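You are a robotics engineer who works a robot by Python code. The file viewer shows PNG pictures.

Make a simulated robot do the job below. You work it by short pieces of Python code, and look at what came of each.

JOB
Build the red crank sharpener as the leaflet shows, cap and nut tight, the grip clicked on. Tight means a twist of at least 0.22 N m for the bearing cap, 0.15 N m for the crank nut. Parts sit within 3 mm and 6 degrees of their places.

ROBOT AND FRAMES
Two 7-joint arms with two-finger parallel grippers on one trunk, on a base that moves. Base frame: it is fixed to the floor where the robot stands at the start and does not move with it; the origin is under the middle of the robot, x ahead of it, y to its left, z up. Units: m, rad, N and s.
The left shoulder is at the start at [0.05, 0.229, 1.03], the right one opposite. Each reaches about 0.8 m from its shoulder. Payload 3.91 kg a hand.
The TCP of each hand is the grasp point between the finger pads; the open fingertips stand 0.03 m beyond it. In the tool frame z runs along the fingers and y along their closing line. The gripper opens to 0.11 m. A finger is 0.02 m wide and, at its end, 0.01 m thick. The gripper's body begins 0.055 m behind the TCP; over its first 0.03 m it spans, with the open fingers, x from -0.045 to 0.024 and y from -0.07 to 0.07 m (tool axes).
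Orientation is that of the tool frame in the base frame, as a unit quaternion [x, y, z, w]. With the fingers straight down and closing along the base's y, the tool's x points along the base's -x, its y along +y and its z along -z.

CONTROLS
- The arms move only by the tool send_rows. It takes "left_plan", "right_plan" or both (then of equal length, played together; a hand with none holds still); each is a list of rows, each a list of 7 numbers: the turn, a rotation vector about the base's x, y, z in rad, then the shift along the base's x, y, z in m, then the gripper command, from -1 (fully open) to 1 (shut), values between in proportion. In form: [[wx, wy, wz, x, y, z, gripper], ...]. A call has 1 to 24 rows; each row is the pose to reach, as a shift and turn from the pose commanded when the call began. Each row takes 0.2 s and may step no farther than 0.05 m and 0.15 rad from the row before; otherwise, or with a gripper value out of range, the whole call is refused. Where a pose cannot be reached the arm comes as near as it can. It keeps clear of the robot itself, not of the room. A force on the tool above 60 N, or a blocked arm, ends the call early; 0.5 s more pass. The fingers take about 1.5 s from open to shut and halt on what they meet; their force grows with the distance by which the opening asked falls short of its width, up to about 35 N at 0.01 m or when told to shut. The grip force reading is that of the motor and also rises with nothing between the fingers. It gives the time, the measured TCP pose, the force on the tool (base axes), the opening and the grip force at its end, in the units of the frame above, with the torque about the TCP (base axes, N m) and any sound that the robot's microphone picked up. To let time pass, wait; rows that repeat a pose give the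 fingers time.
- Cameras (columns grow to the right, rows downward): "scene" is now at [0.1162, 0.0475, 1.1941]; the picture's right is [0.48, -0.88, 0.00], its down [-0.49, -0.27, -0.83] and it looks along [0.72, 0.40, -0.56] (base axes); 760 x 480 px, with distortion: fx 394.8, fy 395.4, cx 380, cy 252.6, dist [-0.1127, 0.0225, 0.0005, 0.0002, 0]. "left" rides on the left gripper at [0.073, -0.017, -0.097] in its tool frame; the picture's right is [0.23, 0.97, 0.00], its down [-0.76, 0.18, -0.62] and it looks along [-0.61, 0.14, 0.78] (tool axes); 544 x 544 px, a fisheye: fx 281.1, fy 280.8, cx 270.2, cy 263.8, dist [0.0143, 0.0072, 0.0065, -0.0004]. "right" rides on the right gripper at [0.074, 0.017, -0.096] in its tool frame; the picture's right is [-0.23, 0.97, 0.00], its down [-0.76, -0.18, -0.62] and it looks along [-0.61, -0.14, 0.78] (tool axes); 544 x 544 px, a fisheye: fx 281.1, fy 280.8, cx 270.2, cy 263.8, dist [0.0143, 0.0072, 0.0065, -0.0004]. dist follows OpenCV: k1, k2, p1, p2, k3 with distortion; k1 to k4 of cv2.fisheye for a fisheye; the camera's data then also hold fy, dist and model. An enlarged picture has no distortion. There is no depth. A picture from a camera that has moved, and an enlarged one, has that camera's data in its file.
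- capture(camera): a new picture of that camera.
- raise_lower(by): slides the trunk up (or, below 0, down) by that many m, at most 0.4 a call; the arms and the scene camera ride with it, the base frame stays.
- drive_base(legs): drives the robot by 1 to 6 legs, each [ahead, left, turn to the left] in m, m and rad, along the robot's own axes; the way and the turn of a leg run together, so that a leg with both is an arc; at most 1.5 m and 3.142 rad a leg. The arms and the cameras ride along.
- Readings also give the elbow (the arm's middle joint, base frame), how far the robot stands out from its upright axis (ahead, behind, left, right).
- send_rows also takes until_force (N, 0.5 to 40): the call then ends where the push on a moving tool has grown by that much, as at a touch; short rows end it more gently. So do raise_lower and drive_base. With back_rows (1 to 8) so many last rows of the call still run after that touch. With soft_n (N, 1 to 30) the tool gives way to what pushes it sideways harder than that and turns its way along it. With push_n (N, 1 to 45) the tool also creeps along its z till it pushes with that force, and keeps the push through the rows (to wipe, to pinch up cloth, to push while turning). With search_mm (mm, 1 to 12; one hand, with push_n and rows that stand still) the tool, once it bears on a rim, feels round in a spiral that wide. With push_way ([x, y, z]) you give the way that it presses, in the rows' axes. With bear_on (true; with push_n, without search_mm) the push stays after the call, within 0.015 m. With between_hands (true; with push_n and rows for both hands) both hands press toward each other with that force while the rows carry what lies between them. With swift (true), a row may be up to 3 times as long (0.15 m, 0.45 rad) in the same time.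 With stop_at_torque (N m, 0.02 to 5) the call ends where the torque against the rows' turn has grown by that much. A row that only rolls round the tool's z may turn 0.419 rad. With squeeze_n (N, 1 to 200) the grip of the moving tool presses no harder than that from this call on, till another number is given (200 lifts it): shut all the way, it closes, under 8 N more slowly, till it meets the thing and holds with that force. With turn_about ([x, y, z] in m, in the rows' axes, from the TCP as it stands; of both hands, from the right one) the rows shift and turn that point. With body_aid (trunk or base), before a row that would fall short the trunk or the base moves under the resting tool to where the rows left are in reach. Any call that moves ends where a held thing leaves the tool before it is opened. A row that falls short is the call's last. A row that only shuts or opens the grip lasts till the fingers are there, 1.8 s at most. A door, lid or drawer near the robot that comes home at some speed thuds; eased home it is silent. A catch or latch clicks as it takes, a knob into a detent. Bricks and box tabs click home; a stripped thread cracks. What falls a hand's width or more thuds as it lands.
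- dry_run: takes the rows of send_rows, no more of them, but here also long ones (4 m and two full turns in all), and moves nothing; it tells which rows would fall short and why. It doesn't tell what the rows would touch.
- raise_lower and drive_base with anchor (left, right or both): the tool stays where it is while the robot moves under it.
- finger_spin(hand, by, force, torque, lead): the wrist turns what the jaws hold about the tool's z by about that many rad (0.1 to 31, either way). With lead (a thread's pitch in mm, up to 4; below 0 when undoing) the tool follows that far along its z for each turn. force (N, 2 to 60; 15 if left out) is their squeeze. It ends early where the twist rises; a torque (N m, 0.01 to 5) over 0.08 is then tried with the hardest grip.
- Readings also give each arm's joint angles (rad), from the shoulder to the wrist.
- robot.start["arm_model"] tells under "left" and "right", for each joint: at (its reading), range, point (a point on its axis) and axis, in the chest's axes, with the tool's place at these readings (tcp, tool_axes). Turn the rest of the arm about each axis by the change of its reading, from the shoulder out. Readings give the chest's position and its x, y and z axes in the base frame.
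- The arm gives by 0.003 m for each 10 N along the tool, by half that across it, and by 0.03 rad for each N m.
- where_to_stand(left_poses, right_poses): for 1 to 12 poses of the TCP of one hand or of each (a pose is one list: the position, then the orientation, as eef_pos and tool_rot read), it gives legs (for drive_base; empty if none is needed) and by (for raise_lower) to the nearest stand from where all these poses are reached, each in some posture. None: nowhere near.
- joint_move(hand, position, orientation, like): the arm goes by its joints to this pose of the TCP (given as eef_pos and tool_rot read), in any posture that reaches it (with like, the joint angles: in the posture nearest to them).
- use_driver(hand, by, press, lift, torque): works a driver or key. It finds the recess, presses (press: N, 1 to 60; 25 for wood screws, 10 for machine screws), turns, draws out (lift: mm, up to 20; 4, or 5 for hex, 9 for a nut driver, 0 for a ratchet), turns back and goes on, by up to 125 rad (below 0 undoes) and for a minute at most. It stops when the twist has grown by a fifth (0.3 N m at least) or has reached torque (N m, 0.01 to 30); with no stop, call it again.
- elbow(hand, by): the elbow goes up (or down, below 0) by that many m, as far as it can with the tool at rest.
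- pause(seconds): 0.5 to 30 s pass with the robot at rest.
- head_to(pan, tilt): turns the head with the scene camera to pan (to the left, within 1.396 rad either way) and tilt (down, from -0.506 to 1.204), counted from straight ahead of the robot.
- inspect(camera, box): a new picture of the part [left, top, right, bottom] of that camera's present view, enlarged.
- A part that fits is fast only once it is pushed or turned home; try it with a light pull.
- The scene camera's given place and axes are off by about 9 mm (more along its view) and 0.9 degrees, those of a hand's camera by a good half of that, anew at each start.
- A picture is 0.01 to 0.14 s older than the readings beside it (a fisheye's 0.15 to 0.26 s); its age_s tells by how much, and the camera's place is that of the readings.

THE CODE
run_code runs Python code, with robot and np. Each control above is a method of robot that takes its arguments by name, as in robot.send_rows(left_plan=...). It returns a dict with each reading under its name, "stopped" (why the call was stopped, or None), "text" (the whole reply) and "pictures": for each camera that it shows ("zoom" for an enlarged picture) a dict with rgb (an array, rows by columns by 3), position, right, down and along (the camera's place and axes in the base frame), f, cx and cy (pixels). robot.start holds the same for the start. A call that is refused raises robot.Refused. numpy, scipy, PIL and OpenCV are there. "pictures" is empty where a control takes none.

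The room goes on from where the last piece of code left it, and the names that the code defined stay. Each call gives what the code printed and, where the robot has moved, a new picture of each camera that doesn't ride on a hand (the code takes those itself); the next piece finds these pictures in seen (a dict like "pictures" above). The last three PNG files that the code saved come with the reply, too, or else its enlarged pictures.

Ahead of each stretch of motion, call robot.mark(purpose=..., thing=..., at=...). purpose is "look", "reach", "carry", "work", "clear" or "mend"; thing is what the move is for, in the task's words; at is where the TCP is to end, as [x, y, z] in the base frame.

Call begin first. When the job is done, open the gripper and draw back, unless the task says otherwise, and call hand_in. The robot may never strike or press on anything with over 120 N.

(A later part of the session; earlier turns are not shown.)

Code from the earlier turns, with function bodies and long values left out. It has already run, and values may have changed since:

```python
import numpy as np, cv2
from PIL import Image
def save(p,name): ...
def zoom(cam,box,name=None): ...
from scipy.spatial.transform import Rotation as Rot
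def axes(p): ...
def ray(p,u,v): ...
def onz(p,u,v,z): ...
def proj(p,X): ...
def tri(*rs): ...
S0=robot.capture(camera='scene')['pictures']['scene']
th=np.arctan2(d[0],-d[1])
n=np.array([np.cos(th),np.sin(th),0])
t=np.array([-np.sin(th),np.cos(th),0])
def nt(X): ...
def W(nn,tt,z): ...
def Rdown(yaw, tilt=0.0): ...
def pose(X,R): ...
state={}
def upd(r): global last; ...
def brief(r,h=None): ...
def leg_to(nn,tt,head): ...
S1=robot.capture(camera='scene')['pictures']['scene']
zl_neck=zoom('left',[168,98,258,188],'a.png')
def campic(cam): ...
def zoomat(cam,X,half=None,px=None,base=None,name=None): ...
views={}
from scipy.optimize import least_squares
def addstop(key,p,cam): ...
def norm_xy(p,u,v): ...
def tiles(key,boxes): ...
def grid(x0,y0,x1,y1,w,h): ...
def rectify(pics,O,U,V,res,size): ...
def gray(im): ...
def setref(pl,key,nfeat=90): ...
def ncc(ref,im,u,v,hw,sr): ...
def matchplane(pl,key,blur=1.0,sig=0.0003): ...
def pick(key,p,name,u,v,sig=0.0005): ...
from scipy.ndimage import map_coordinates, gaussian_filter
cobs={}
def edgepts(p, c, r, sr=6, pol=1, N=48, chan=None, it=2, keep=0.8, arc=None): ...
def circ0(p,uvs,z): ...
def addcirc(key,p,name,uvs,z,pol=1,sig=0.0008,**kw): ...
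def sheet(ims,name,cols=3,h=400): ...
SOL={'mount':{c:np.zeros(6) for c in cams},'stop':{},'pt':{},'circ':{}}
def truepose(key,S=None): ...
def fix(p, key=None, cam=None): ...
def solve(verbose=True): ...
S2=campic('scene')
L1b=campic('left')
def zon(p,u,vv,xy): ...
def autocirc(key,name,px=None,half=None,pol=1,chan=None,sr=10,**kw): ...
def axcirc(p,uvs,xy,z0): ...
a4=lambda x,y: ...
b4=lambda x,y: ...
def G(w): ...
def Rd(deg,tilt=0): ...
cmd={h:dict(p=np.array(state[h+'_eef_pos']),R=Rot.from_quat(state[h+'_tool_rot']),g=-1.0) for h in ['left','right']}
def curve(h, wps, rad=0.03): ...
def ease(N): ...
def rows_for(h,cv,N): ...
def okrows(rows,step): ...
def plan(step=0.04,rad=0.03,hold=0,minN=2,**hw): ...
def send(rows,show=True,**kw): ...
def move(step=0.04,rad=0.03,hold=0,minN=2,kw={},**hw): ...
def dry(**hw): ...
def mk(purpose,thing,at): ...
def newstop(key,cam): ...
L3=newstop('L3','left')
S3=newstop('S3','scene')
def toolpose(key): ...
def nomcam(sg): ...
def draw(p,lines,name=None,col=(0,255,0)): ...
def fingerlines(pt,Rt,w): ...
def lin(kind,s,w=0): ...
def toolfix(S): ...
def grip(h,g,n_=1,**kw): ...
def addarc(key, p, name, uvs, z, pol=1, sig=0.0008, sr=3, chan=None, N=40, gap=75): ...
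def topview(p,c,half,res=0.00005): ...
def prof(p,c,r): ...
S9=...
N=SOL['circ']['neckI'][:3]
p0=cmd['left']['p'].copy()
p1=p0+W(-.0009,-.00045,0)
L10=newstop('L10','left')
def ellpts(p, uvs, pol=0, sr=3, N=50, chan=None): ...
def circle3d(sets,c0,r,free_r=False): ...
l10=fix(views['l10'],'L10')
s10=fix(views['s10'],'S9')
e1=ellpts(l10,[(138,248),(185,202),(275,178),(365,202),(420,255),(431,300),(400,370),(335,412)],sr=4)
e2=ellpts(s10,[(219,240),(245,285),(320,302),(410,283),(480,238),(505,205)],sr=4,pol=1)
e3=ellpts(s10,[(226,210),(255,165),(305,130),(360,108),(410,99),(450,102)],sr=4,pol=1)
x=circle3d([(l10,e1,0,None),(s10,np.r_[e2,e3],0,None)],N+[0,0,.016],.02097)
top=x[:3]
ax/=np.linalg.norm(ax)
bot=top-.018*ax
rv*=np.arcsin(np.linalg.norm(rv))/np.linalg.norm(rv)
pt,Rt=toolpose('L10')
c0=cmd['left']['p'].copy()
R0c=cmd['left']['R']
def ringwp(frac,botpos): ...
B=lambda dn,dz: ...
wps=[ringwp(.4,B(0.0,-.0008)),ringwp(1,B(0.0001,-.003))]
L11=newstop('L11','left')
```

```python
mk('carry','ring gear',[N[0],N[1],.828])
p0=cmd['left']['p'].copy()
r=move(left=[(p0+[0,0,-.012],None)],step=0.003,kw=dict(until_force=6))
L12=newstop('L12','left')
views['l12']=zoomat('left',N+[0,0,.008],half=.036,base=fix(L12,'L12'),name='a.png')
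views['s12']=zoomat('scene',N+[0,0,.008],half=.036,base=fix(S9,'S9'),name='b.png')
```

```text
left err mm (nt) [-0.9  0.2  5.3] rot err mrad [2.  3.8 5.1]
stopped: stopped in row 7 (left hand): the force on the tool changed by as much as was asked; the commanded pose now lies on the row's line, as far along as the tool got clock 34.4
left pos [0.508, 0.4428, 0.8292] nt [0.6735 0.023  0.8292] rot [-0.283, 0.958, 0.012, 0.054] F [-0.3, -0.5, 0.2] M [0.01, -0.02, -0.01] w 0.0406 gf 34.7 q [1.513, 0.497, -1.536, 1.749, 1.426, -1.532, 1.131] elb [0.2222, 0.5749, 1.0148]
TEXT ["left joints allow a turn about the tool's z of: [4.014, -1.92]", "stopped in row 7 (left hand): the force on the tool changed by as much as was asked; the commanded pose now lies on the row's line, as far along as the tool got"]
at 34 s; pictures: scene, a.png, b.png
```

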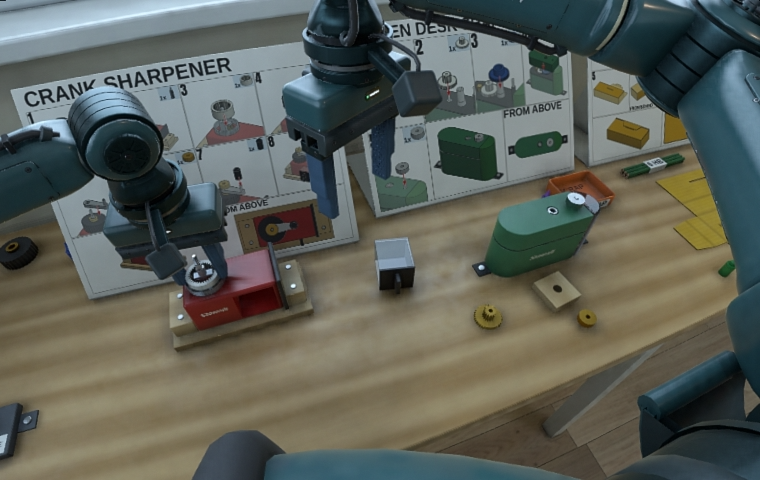

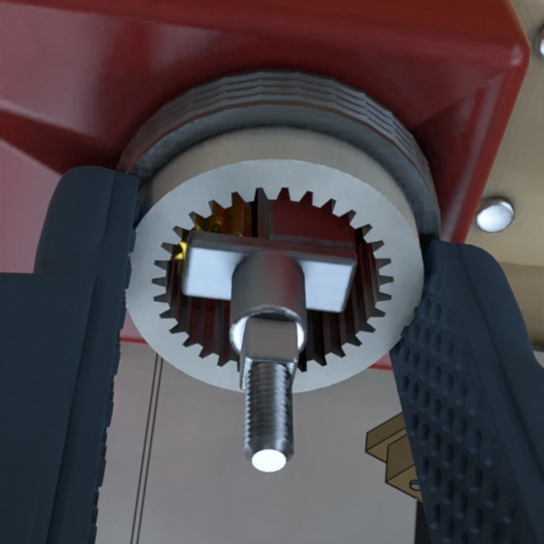

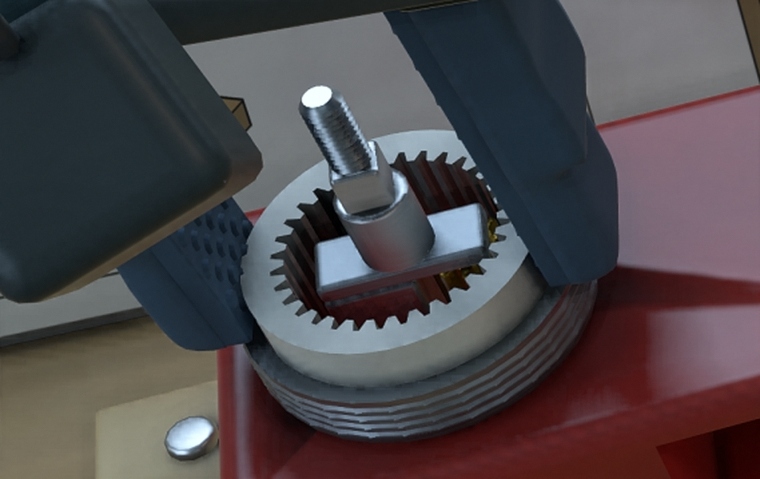

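```python
s12=fix(views['s12'],'S9')
e2=ellpts(s12,[(242,280),(265,335),(345,354),(430,337),(500,292),(527,252)],sr=4,pol=1)
e3=ellpts(s12,[(247,245),(280,195),(325,162),(380,138),(420,130),(452,131)],sr=4,pol=1)
x=circle3d([(s12,np.r_[e2,e3],0,None)],N+[0,0,.008],.02097)
r5=fix(views['r5'],'R5'); print('bore',axcirc(r5,[(196,225),(215,168),(270,141),(330,165),(352,225)],N,.785), N[2])
im=views['r5']['rgb'][90:330,140:410]; Image.fromarray(cv2.resize((np.clip(im/255*2.5,0,1)**.8*255).astype(np.uint8),None,fx=4,fy=4,interpolation=cv2.INTER_CUBIC)).save('a.png')
zn=fix(zl_neck,'L1')
def ringl(c,r): return [c+r*np.array([np.cos(q),np.sin(q),0]) for q in np.linspace(0,2*np.pi,60)]
z2=dict(zn); z2['rgb']=(np.clip(zn['rgb']/255*2.2,0,1)**.8*255).astype(np.uint8)
im=draw(z2,[ringl(N+[0,0,-.0115],.02136)[::1],ringl(N+[0,0,-.0115],.0167)]); Image.fromarray(cv2.resize(np.hstack([im[150:450,150:450],z2['rgb'][150:450,150:450]]),None,fx=2.5,fy=2.5,interpolation=cv2.INTER_CUBIC)).save('b.png')
```

```text
centre-neck mm [-0.59 -0.04  8.2 ] axis leans to (n,t) deg [0.28 0.06] r 0.02097 res 2e-05
bore (array([0.7853, 0.0167]), np.float64(0.000133347528105697)) 0.7968993357806705
at 34 s; pictures: a.png, b.png
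```

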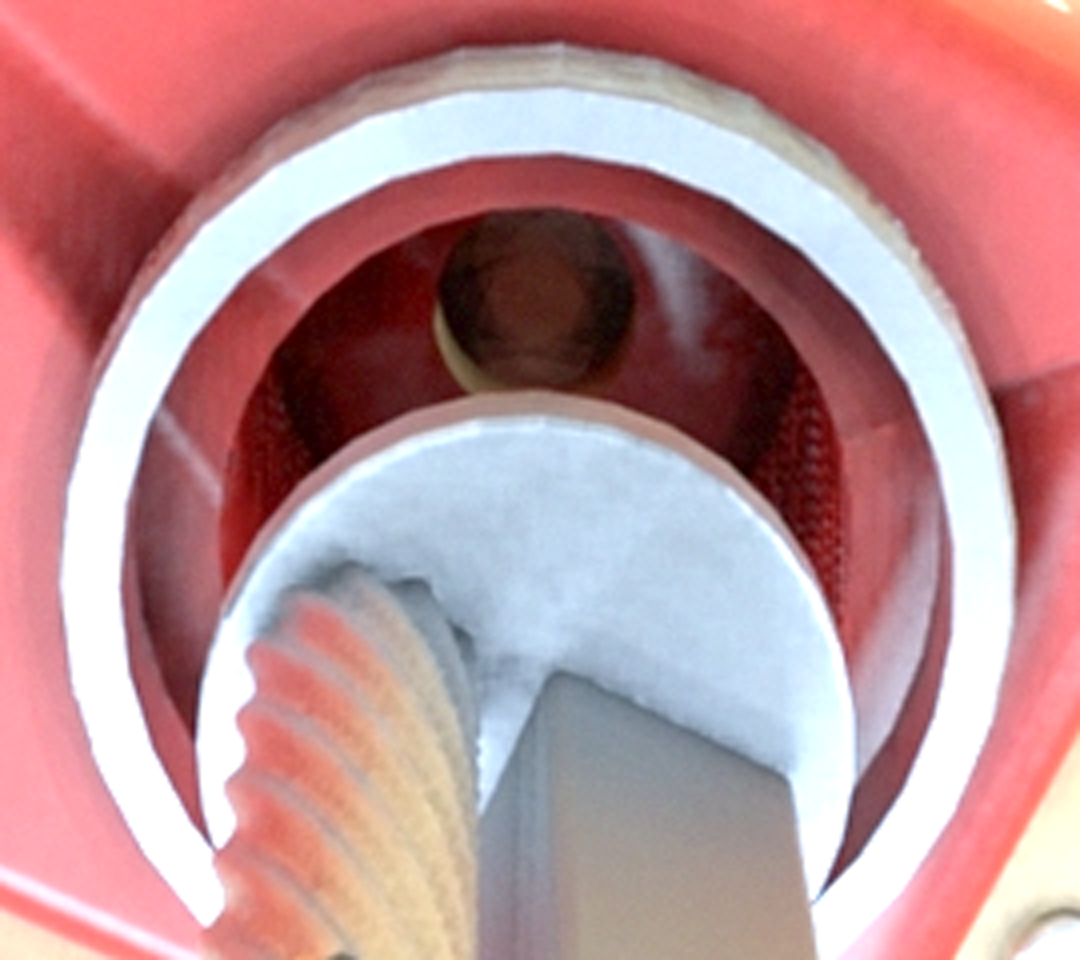

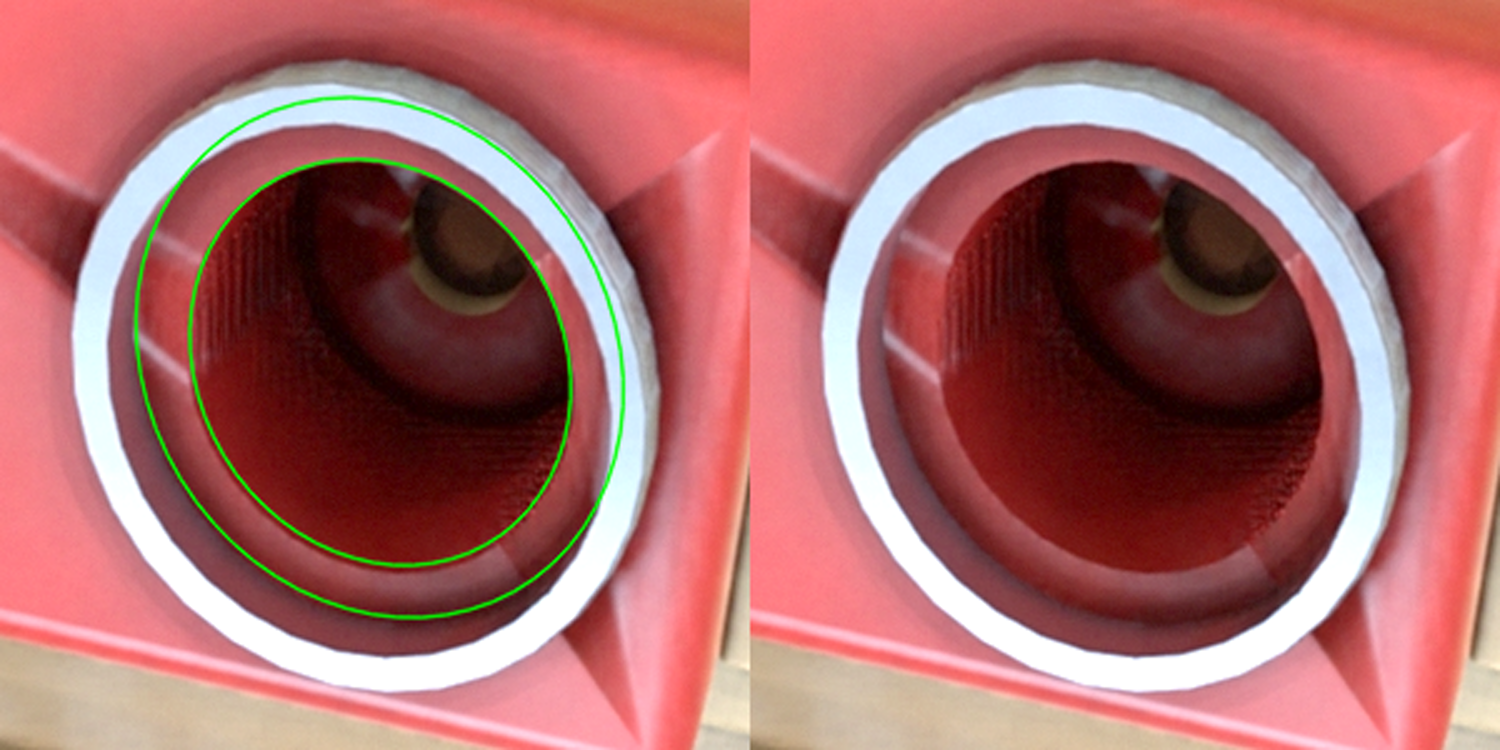

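```python
mk('work','ring gear',cmd['left']['p'])
r=send({'left':[[0,0,0,0,0,0,1.0]]*5},push_n=12); print(r.get('left_mean force'))
views['s13']=zoomat('scene',N+[0,0,.008],half=.036,base=fix(S9,'S9'),name='b.png')
s13=fix(views['s13'],'S9')
e2=ellpts(s13,[(242,280),(265,335),(345,354),(430,337),(500,292),(527,252)],sr=7,pol=1)
e3=ellpts(s13,[(247,245),(280,195),(325,162),(380,138),(420,130),(452,131)],sr=7,pol=1)
x=circle3d([(s13,np.r_[e2,e3],0,None)],N+[0,0,.008],.02097)
CAP=SOL['pt']['capTop']; print(nt(CAP))
sc=fix(views['s1_cap'],'S1')
print('cap top',axcirc(sc,[(279,232),(310,275),(380,287),(450,272),(484,232),(440,180),(380,171),(315,184)],CAP,.737))
print('cap bot',axcirc(sc,[(281,295),(310,330),(380,346),(450,330),(483,290)],CAP,.717))
print('bush',axcirc(sc,[(345,212),(380,192),(416,212),(380,232)],CAP,.742),axcirc(sc,[(360,211),(380,201),(400,211),(380,222)],CAP,.742))
print('blue',nt(onz(sc,643,356,.755)))
```

```text
left err mm (nt) [-0.1 -0.  -0.1] rot err mrad [ 2.3 -0.6  5.2]
stopped: None clock 35.6
left pos [0.5079, 0.4427, 0.8291] nt [0.6734 0.0229 0.8291] rot [-0.283, 0.958, 0.013, 0.056] F [-1.4, 0.3, 11.9] M [0.06, 0.1, 0.02] w 0.0406 gf 34.3 q [1.511, 0.497, -1.534, 1.751, 1.421, -1.532, 1.133] elb [0.2273, 0.5754, 1.0125]
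TEXT ["left joints allow a turn about the tool's z of: [4.014, -1.92]"]
[-1.99, -0.25, 10.65]
centre-neck mm [ 0.21 -0.    7.32] axis leans to (n,t) deg [ 0.17 -0.02] r 0.02097 res 2e-05
[0.9042 0.3544 0.7413]
cap top (array([0.7356, 0.0294]), np.float64(0.0006936583797736776))
cap bot (array([0.7153, 0.0292]), np.float64(0.00016472722718124944))
bush (array([0.7409, 0.0101]), np.float64(0.00019382243040950466)) (array([0.7411, 0.0055]), np.float64(0.00020976674691083018))
blue [0.863  0.2508 0.755 ]
at 36 s; pictures: scene, b.png
```

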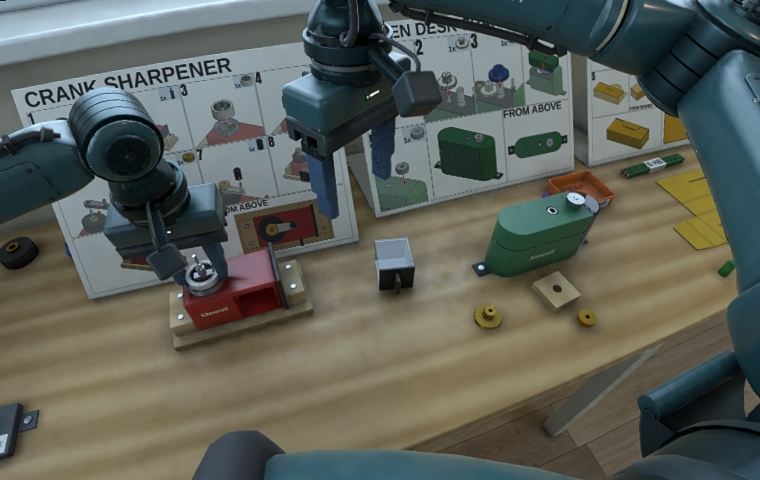

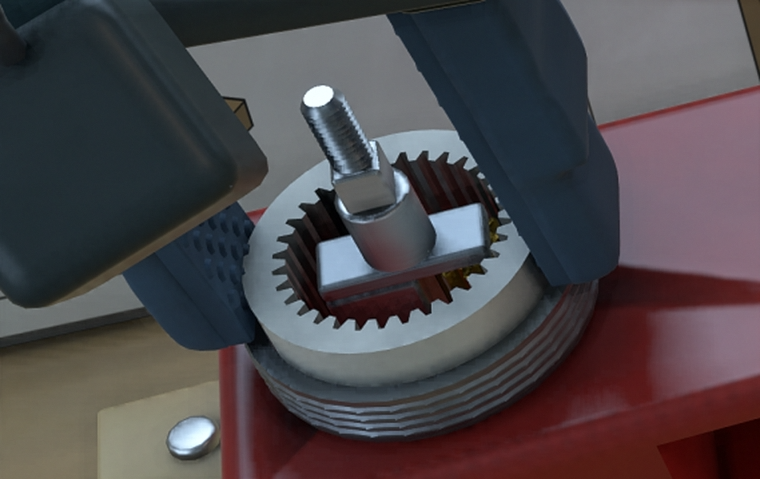

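```python
Image.fromarray(cv2.resize(S0['rgb'][0:260,0:420],None,fx=3,fy=3,interpolation=cv2.INTER_CUBIC)).save('a.png')
Image.fromarray(cv2.resize(S1['rgb'],None,fx=2,fy=2,interpolation=cv2.INTER_CUBIC)).save('b.png')
Image.fromarray(cv2.resize(L1b['rgb'],None,fx=2,fy=2,interpolation=cv2.INTER_CUBIC)).save('c.png')
```

```text
at 36 s; pictures: a.png, b.png, c.png
```

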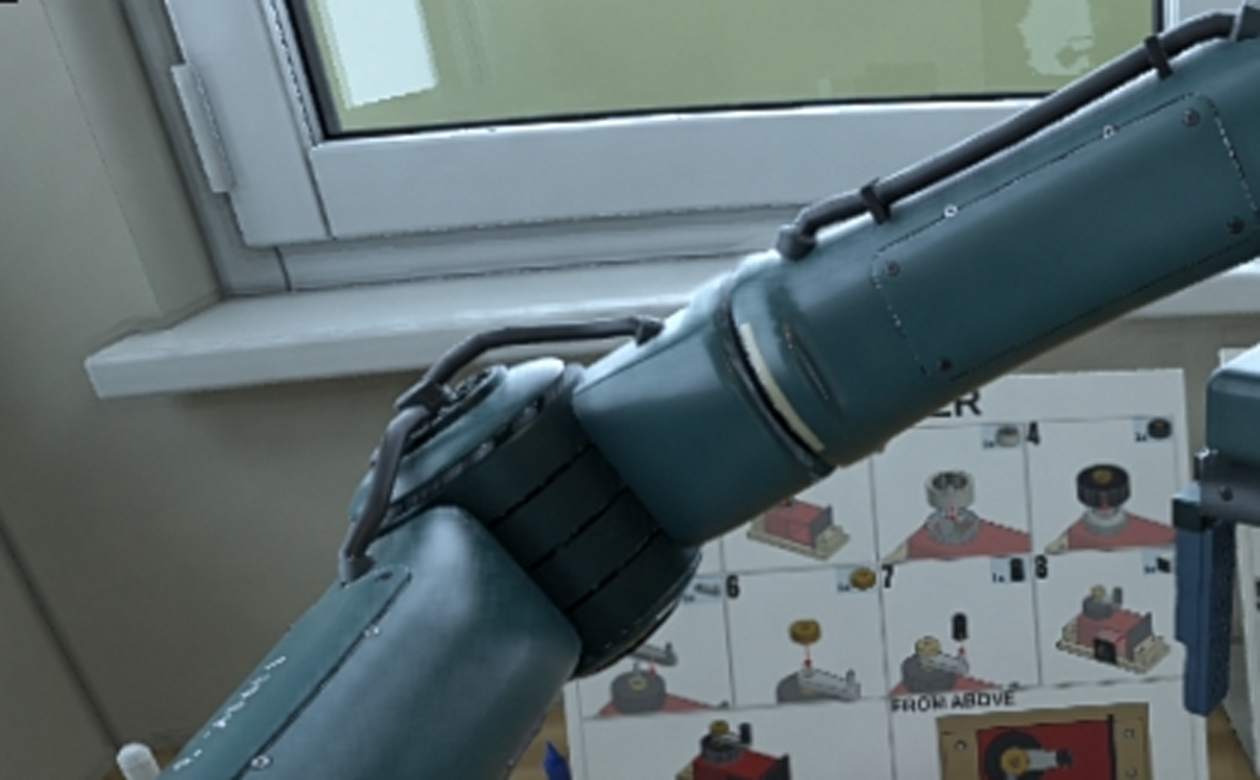

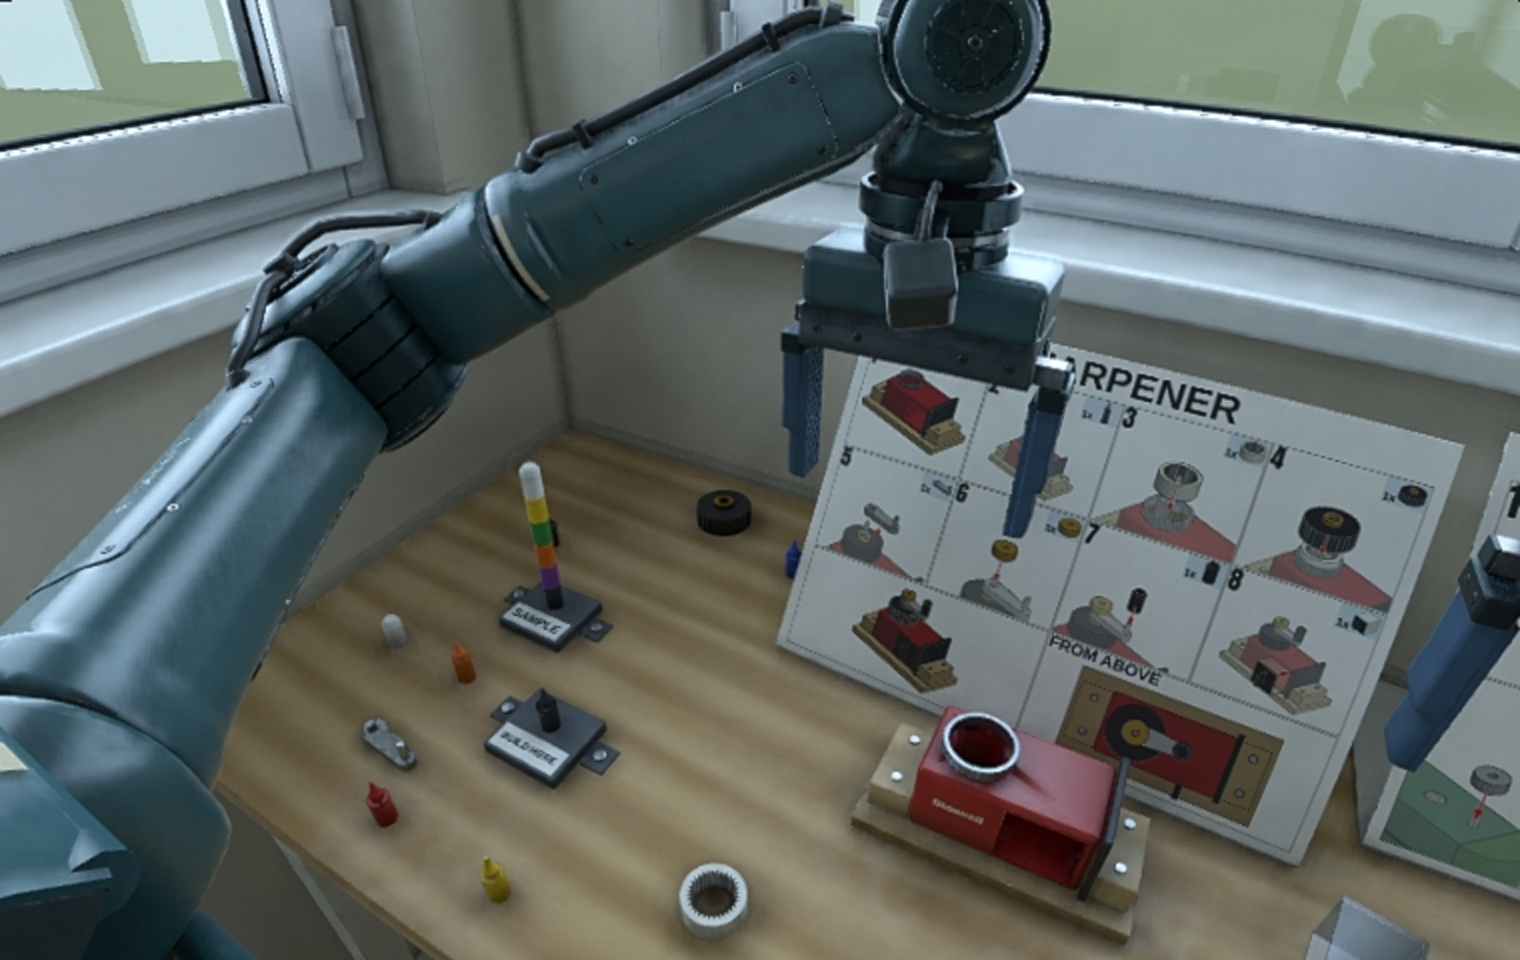

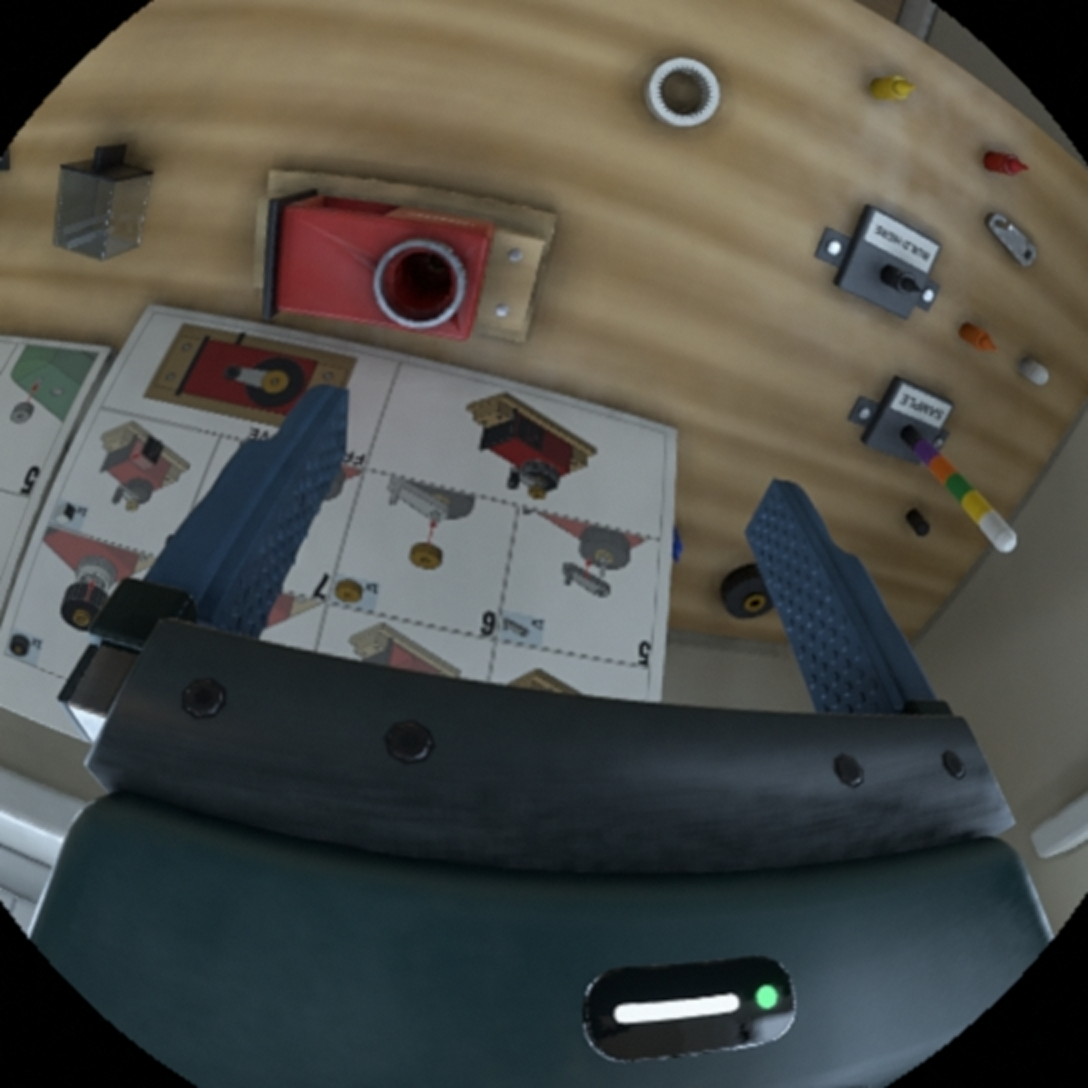

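```python
f0=fix(S0,'S0'); f1=fix(S1,'S1'); fl=fix(L1b,'L2'); f2=fix(S2,'S2')
def line2(ax,*rs):
    A=[];b=[]
    for o,d in rs:
        o2=np.array([o@ax,o[2]]); d2=np.array([d@ax,d[2]]); nn_=np.array([-d2[1],d2[0]])/np.linalg.norm(d2); A.append(nn_); b.append(nn_@o2)
    return np.linalg.lstsq(np.array(A),np.array(b),rcond=None)[0]
print('back sill bottom',line2(n,ray(f0,102/3,398/3),ray(f0,300/3,381/3),ray(f1,650,167),ray(f1,740,184),ray(fl,43,402)))
print('back sill bottom S only',line2(n,ray(f0,102/3,398/3),ray(f0,300/3,381/3),ray(f1,650,167),ray(f1,740,184)))
for zz in (.95,.97,.99): print(zz,'S1',nt(onz(f1,650,167,zz)),nt(onz(f1,370,122,zz)),'S0',nt(onz(f0,34,133,zz)),'left sill',nt(onz(f1,0,209,zz)),nt(onz(f1,112,165,zz)),nt(onz(fl,520,428,zz)),nt(onz(fl,543,417,zz)))
print('table back',nt(onz(f1,286,217,.715)),nt(onz(f1,400,251,.715)),nt(onz(f1,150,305,.715)),nt(onz(fl,456,326,.715)),nt(onz(fl,540,215,.715)))
print('sample',nt(tri(ray(f1,265,234),ray(fl,503,272))[0]))
print('leaf TL',nt(tri(ray(fix(S3,'S3'),12,91),ray(f1,428,180))[0]), [nt(onz(fix(S3,'S3'),12,91,zz)) for zz in (.95,.96,.97)], nt(onz(fix(S3,'S3'),90,298,.717)))
print('blue',nt(tri(ray(f1,397,271),ray(fl,339,281))[0]))
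print('orange',nt(tri(ray(f1,229,321),ray(fl,498,174))[0]),'white',nt(tri(ray(f1,195,309),ray(fl,521,189))[0]),'black',nt(tri(ray(f1,271,344),ray(fl,461,142))[0]),'yellow',nt(tri(ray(f1,244,428),ray(fl,457,43))[0]))
print('table leg',nt(onz(fix(L3,'L3'),425,92,0.0)),nt(onz(fix(L3,'L3'),452,5,0.0)))
```

```text
back sill bottom [1.1257 0.9551]
back sill bottom S only [1.13   0.9537]
0.95 S1 [ 1.1359 -0.13    0.95  ] [1.095  0.4428 0.95  ] S0 [1.1468 0.6303 0.95  ] left sill [0.4668 0.7418 0.95  ] [0.6574 0.74   0.95  ] [1.2532 1.2095 0.95  ] [1.1906 1.3064 0.95  ]
0.97 S1 [ 1.0725 -0.1205  0.97  ] [1.0348 0.4077 0.97  ] S0 [1.0669 0.5789 0.97  ] left sill [0.4554 0.6834 0.97  ] [0.6312 0.6818 0.97  ] [1.1608 1.0492 0.97  ] [1.1069 1.1325 0.97  ]
0.99 S1 [ 1.009  -0.1111  0.99  ] [0.9745 0.3726 0.99  ] S0 [0.9869 0.5275 0.99  ] left sill [0.444  0.6251 0.99  ] [0.6049 0.6236 0.99  ] [1.0683 0.8889 0.99  ] [1.0233 0.9586 0.99  ]
table back [0.9718 0.6217 0.715 ] [0.9754 0.2995 0.715 ] [0.5812 0.633  0.715 ] [0.9688 0.6534 0.715 ] [0.6262 0.6527 0.715 ]
sample [0.7037 0.4143 0.8719]
leaf TL [0.7151 0.1287 1.0347] [array([0.9987, 0.2506, 0.95  ]), array([0.9697, 0.2364, 0.96  ]), array([0.9408, 0.2222, 0.97  ])] [0.7693 0.2191 0.717 ]
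blue [0.8643 0.2525 0.7509]
orange [0.6013 0.4241 0.7589] white [0.6025 0.5159 0.7413] black [0.588  0.3182 0.7749] yellow [0.4734 0.2672 0.7584]
table leg [0.3286 0.6847 0.    ] [-0.0338  0.6718  0.    ]
at 36 s; pictures: none, as the robot has not moved
```

```python
def onplane(p,u,v,ax,val):
    o,d=ray(p,u,v); return o+d*(val-o@ax)/(d@ax)
for wn in (.975,.99,1.01):
    A_=onplane(f0,160/3,315/3,n,wn); print(wn,'sill top at wall',nt(A_),'front corner',nt(onz(f0,86/3,362/3,A_[2])),'S1 front edge',nt(onz(f1,650,143,A_[2])))
    nn_=onz(f0,86/3,362/3,A_[2])@n; print('   bottom',nt(onplane(f0,102/3,398/3,n,nn_)),nt(onplane(f1,650,167,n,nn_)), 'wall corner',nt(onplane(f1,279,170,n,wn)),nt(onplane(f0,60/3,640/3,n,wn)))
print('wall corner by two views',nt(np.r_[np.linalg.solve(np.array([[-ray(f1,279,170)[1][1],ray(f1,279,170)[1][0]],[-ray(f0,60/3,640/3)[1][1],ray(f0,60/3,640/3)[1][0]]]),[np.array([-ray(f1,279,170)[1][1],ray(f1,279,170)[1][0]])@f1['position'][:2],np.array([-ray(f0,60/3,640/3)[1][1],ray(f0,60/3,640/3)[1][0]])@f0['position'][:2]]),0]))
for wt in (.64,.66):
    A_=onplane(f1,222,96,t,wt); print('left sill top at wall',nt(A_),'front',nt(onz(f1,0,185,A_[2])),nt(onz(f1,115,143,A_[2])))
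s3=fix(S3,'S3')
lp=np.array([SOL['pt'][k] for k in SOL['pt'] if k.startswith('leaf1')]); c_=np.median(lp,0); nn_=np.linalg.svd(lp-c_)[2][2]
print('leaflet',[nt(onplane(s3,u,v,nn_,c_@nn_)) for u,v in [(12,91),(90,298),(327,42),(358,240)]])
for L in ([pose(W(.904,.354,.75),Rd(0)),pose(W(.677,.022,.85),Rd(0)),pose(W(.518,.43,.75),Rd(0)),pose(W(.78,.484,.76),Rd(0))],):
    r=robot.where_to_stand(left_poses=L,right_poses=[pose(W(.488,-.454,.75),Rd(0)),pose(W(.677,.022,.87),Rd(0))]); print(r['text'])
    r=robot.where_to_stand(left_poses=L[:2]); print(r['text'])
```

```text
0.975 sill top at wall [0.975  0.4598 1.0436] front corner [0.8609 0.4465 1.0436] S1 front edge [ 0.9437 -0.0907  1.0436]
   bottom [0.8609 0.4463 1.0221] [ 0.8609 -0.089   1.0367] wall corner [0.975  0.626  0.8409] [0.975  0.6294 0.8192]
0.99 sill top at wall [0.99   0.4683 1.0407] front corner [0.8739 0.4549 1.0407] S1 front edge [ 0.9546 -0.0922  1.0407]
   bottom [0.8739 0.4546 1.0189] [ 0.8739 -0.091   1.0326] wall corner [0.99   0.6406 0.8325] [0.99   0.641  0.8124]
1.01 sill top at wall [1.01   0.4798 1.0369] front corner [0.8912 0.466  1.0369] S1 front edge [ 0.9692 -0.0941  1.0369]
   bottom [0.8912 0.4657 1.0145] [ 0.8912 -0.0936  1.0271] wall corner [1.01   0.6599 0.8213] [1.01   0.6564 0.8033]
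wall corner by two views [0.9919 0.6424 0.    ]
left sill top at wall [0.8596 0.64   1.0369] front [0.4439 0.5638 1.0369] [0.5942 0.5674 1.0369]
left sill top at wall [0.8762 0.66   1.0317] front [0.4477 0.5814 1.0317] [0.6026 0.5851 1.0317]
leaflet [array([0.9156, 0.2098, 0.9787]), array([0.766 , 0.2169, 0.7204]), array([ 0.8913, -0.2111,  0.9767]), array([ 0.7426, -0.2006,  0.7194])]
legs: None
by: None
legs: [[0.0, 0.15, 0.0], [0.0, 0.0, -0.524]]
by: 0.0
at 36 s; pictures: scene
```

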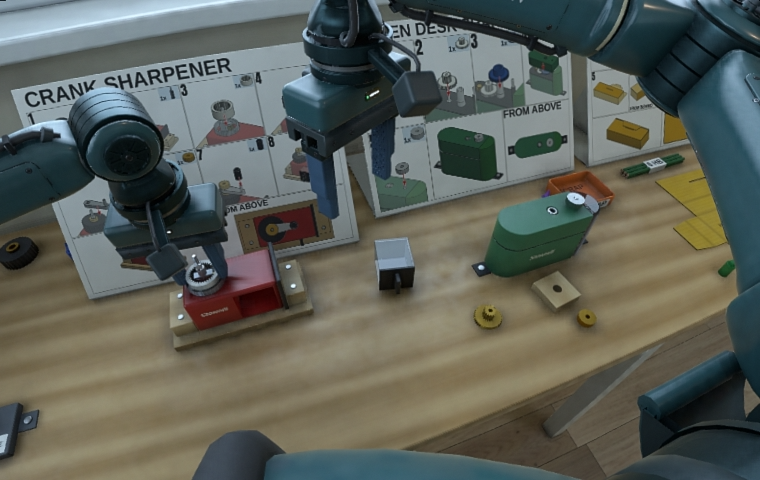

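```python
pl=W(.615,.19,.885)
mk('clear','ring gear',pl)
r=grip('left',G(.058))
p0=cmd['left']['p'].copy()
r=move(left=[(p0+W(-.004,0,.055),None,G(.07)),(pl,Rd(15,10),G(.085))],rad=0.02)
mk('reach','bearing cap',[CAP[0],CAP[1],.75])
lg=leg_to(0.23,-0.02,th+np.radians(-13)); print(lg)
r=upd(robot.drive_base(legs=[lg])); brief(r); x_,y_,h_=state['robot x, y, heading']; print(nt(np.array([x_,y_,0])),np.degrees(h_-th))
r=upd(robot.head_to(pan=0.6,tilt=0.62)); brief(r)
def resync(*hs):
    for h in hs: cmd[h]['p']=np.array(state[h+'_eef_pos']); cmd[h]['R']=Rot.from_quat(state[h+'_tool_rot'])
resync('left','right')
S14=newstop('S14','scene'); L14=newstop('L14','left'); R14=newstop('R14','right')
Image.fromarray(cv2.resize(S14['rgb'],None,fx=2,fy=2,interpolation=cv2.INTER_CUBIC)).save('a.png'); save(L14,'b.png')
```

```text
left err mm (nt) [ 2.  -0.7 -0.5] rot err mrad [ 2.3 -0.6  5.2]
stopped: None clock 36.6
left pos [0.5099, 0.4434, 0.8286] nt [0.6754 0.0222 0.8286] rot [-0.283, 0.958, 0.013, 0.056] F [-0.3, -0.1, -0.6] M [0.01, 0.04, -0.03] w 0.0574 gf 0.1 q [1.51, 0.497, -1.534, 1.749, 1.419, -1.532, 1.133] elb [0.2273, 0.5754, 1.0125]
TEXT ["left joints allow a turn about the tool's z of: [4.014, -1.92]"]
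left err mm (nt) [-0.1 -0.6 -5.5] rot err mrad [-5.7  0.2  3.7]
stopped: None clock 38.6
left pos [0.3575, 0.5349, 0.8795] nt [0.6149 0.1894 0.8795] rot [-0.455, 0.886, 0.037, 0.078] F [-0.2, -0.3, 0.0] M [0.0, -0.03, -0.01] w 0.0844 gf 0.0 q [1.564, 1.063, -1.44, 2.138, 1.47, -1.634, 1.319] elb [0.0571, 0.6018, 1.0353]
TEXT ["left joints allow a turn about the tool's z of: [4.189, -1.571]"]
[0.017367806218330423, 0.04192947926881031, -0.2400375252102065]
stopped: None clock 39.9
left pos [0.4517, 0.53, 0.8795] nt [0.6849 0.1261 0.8795] rot [-0.346, 0.934, 0.029, 0.08] F [-0.2, -0.7, -0.1] M [0.07, 0.0, -0.01] w 0.0844 gf 0.1 q [1.564, 1.059, -1.44, 2.136, 1.471, -1.635, 1.319] elb [0.1712, 0.6691, 1.0319]
right pos [0.6186, 0.2107, 0.9454] nt [ 0.6128 -0.2269  0.9454] rot [-0.465, 0.885, -0.002, -0.001] F [0.2, -0.1, -0.5] M [0.03, -0.01, 0.0] w 0.0703 gf 0.0 q [1.709, 0.604, -1.405, 1.847, -1.393, 1.777, -2.384] elb [0.6439, -0.0788, 1.0707]
[ 0.2308 -0.0176  0.    ] -13.055145743342905
stopped: None clock 41.5
left pos [0.4518, 0.5301, 0.8793] nt [0.685  0.1261 0.8793] rot [-0.346, 0.934, 0.028, 0.08] F [0.0, -0.1, -0.1] M [0.02, -0.01, 0.02] w 0.0844 gf 0.1 q [1.564, 1.059, -1.44, 2.136, 1.47, -1.635, 1.319] elb [0.1712, 0.6691, 1.0319]
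right pos [0.6187, 0.2109, 0.9453] nt [ 0.6131 -0.2268  0.9453] rot [-0.465, 0.885, -0.002, -0.001] F [-0.1, -0.6, 0.0] M [0.03, -0.02, 0.01] w 0.0703 gf 0.2 q [1.709, 0.604, -1.405, 1.847, -1.393, 1.777, -2.384] elb [0.6439, -0.0788, 1.0707]
at 42 s; pictures: scene, a.png, b.png
```

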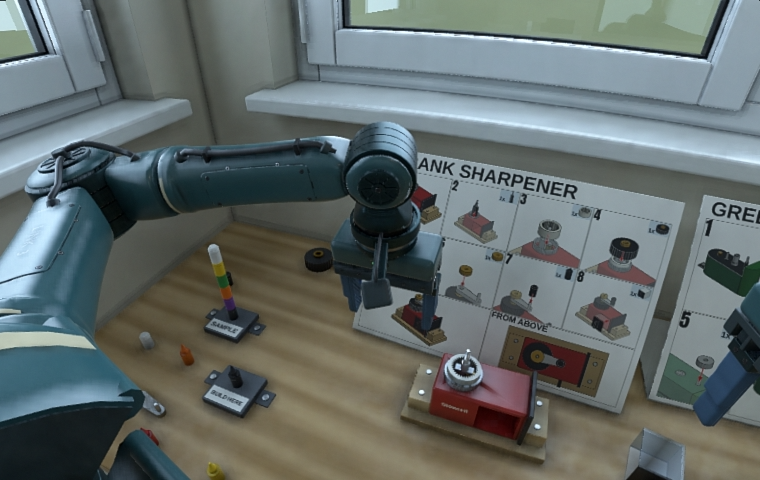

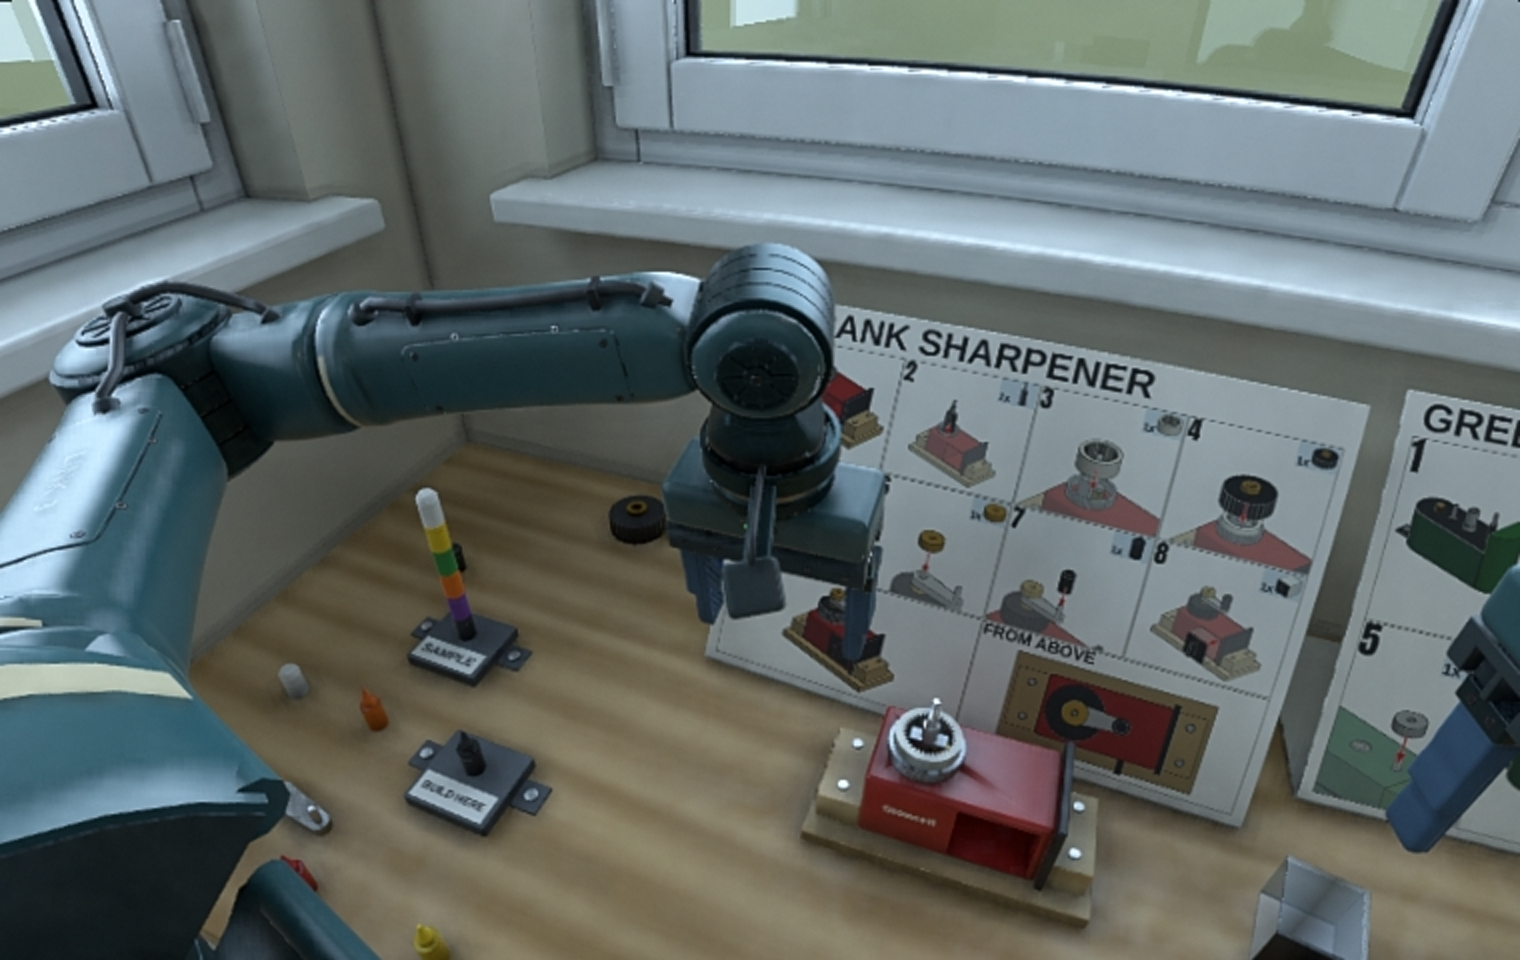

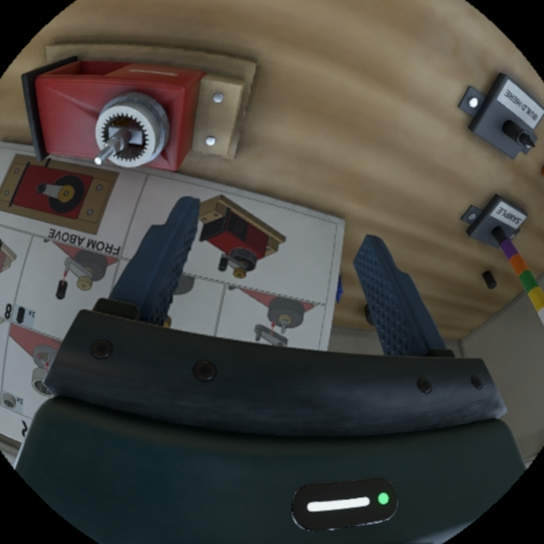

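```python
tiles('S14',grid(340,150,700,420,190,120)); matchplane('leaf1','S14')
tiles('L14',grid(0,130,340,400,140,140)); matchplane('leaf1','L14')
tiles('R14',grid(0,180,544,340,140,140)); matchplane('leaf1','R14'); matchplane('leaf2','R14')
solve(False)
for k in ['S14','L14','R14']: print(k,np.round(SOL['stop'][k]*1e3,1))
f14=fix(S14,'S14'); f0=fix(S0,'S0'); fl=fix(L1b,'L2')
for nm,rs in dict(top=[ray(f0,86/3,362/3),ray(f14,245.5,97.5)],bot=[ray(f0,102/3,398/3),ray(f14,247.5,110)],leftbot=[ray(f14,192,114),ray(fl,520,428)]).items():
    X,e=tri(*rs); print(nm,nt(X),np.round(e,4))
    if nm=='bot': zb_=X[2]
print('back sill',[nt(onz(f14,u,v,zb_)) for u,v in [(350,119),(600,158),(750,183)]],'left sill',[nt(onz(f14,u,v,zb_)) for u,v in [(192,114),(100,148),(0,199)]])
views['s14_cap']=zoomat('scene',CAP,px=32,base=f14,name='a.png')
views['l14_body']=zoomat('left',N+[0,0,.015],half=.04,base=fix(L14,'L14'),name='b.png')
views['s14_body']=zoomat('scene',N+[0,0,.012],half=.04,base=f14,name='c.png')
print(state['chest position'])
```

```text
leaf1 S14 66 res px 0.06
leaf1 L14 27 res px 0.84
leaf1 R14 7 res px 0.64
leaf2 R14 no H
S14 [ 0.  -0.4 -0.3 -0.1 -0.6 -0.2]
L14 [ 0.5 -0.5  0.  -1.6 -2.1  2. ]
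R14 [-0.2 -0.2 -0.1 -0.2  0.7  0.1]
top [0.9451 0.5015 1.0262] [0.001 0.001]
bot [0.946  0.5021 1.0024] [0.0015 0.0015]
leftbot [0.872  0.5598 1.0229] [0.0103 0.0103]
back sill [array([0.9597, 0.299 , 1.0024]), array([ 0.9407, -0.0987,  1.0024]), array([ 0.9457, -0.3006,  1.0024])] left sill [array([0.8987, 0.5956, 1.0024]), array([0.715 , 0.6153, 1.0024]), array([0.5489, 0.5915, 1.0024])]
[0.1921, 0.1313, 1.0316]
at 42 s; pictures: a.png, b.png, c.png
```

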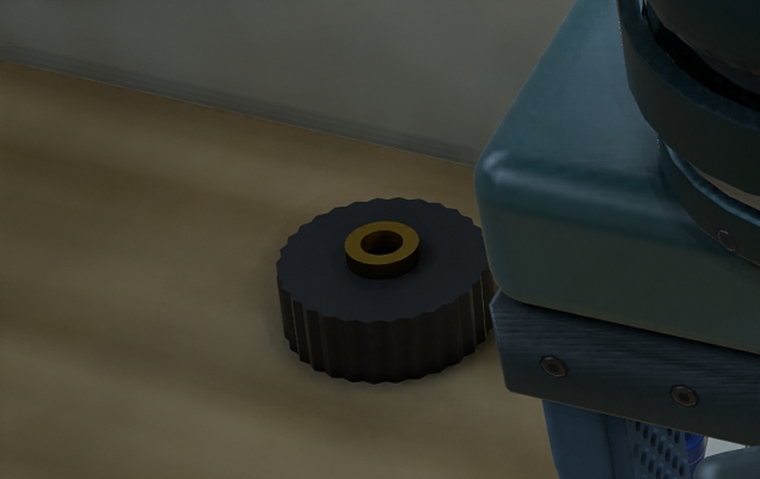

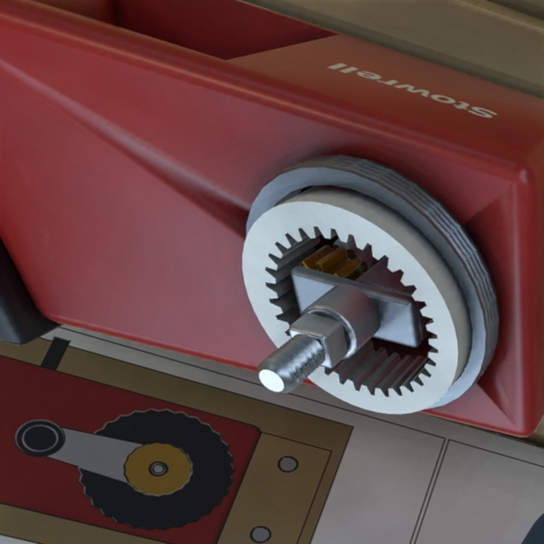

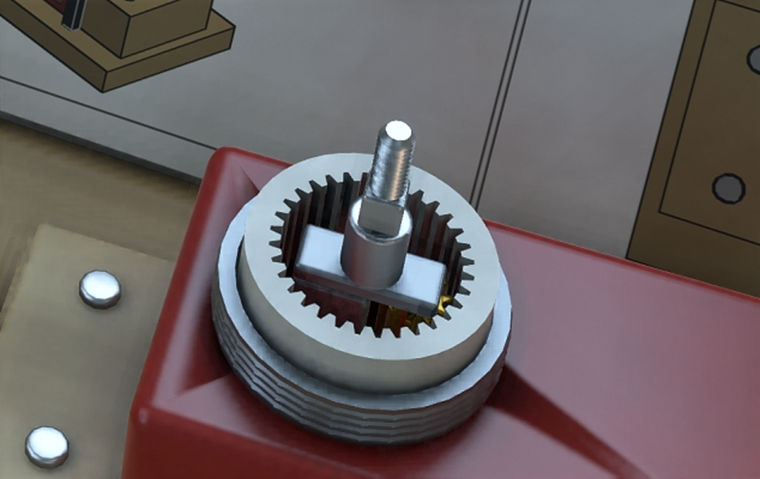

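```python
pick('S14',views['s14_cap'],'capTop',382,243,.0005)
pick('S14',views['s14_body'],'rivLB',100,288,.0007); pick('S14',views['s14_body'],'rivLF',46,446,.0007)
solve(False); CAP=SOL['pt']['capTop']; print(nt(CAP))
Rc_=Rd(12,18); zc=Rc_.apply([0,0,1])
padc=np.array([CAP[0],CAP[1],.7275]); gp=padc-zc*.0235
print('lowest corner z',gp[2]+.03*zc[2]-.01*np.sin(np.radians(18)))
pre=gp-zc*.045+W(-.012,-.003,0)
wps=[(W(.735,.27,.865),Rd(10,15),G(.082)),(pre,Rc_,G(.08))]
rr=dry(left=[(w[0],w[1]) for w in wps]+[(gp,Rc_)])
if 'every row' in rr['text']:
    mk('reach','bearing cap',gp)
    r=move(left=wps,rad=0.05,step=0.035,hold=2); print(nt(np.array(r['left_elbow'])),r['chest position'])
    L15=newstop('L15','left'); S15=newstop('S15','scene')
    views['l15']=zoomat('left',CAP,half=.045,base=fix(L15,'L15'),name='a.png'); save(L15,'b.png')
```

```text
[0.9043 0.3548 0.7412]
lowest corner z 0.7182279627003321
every row is in reach
left err mm (nt) [-0.5  0.3  0.5] rot err mrad [1.2 2.  1.8]
stopped: None clock 44.4
left pos [0.4564, 0.8194, 0.7931] nt [0.8711 0.3477 0.7931] rot [-0.427, 0.891, 0.068, 0.14] F [0.7, -0.4, 0.8] M [0.0, -0.03, 0.01] w 0.0807 gf 0.1 q [1.37, 1.157, -1.477, 1.319, 1.326, -1.211, 0.644] elb [0.1417, 0.6658, 1.007]
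TEXT ["left joints allow a turn about the tool's z of: [3.665, -2.269]"]
[0.5301 0.4271 1.007 ] [0.1915, 0.1305, 1.0332]
at 44 s; pictures: scene, a.png, b.png
```

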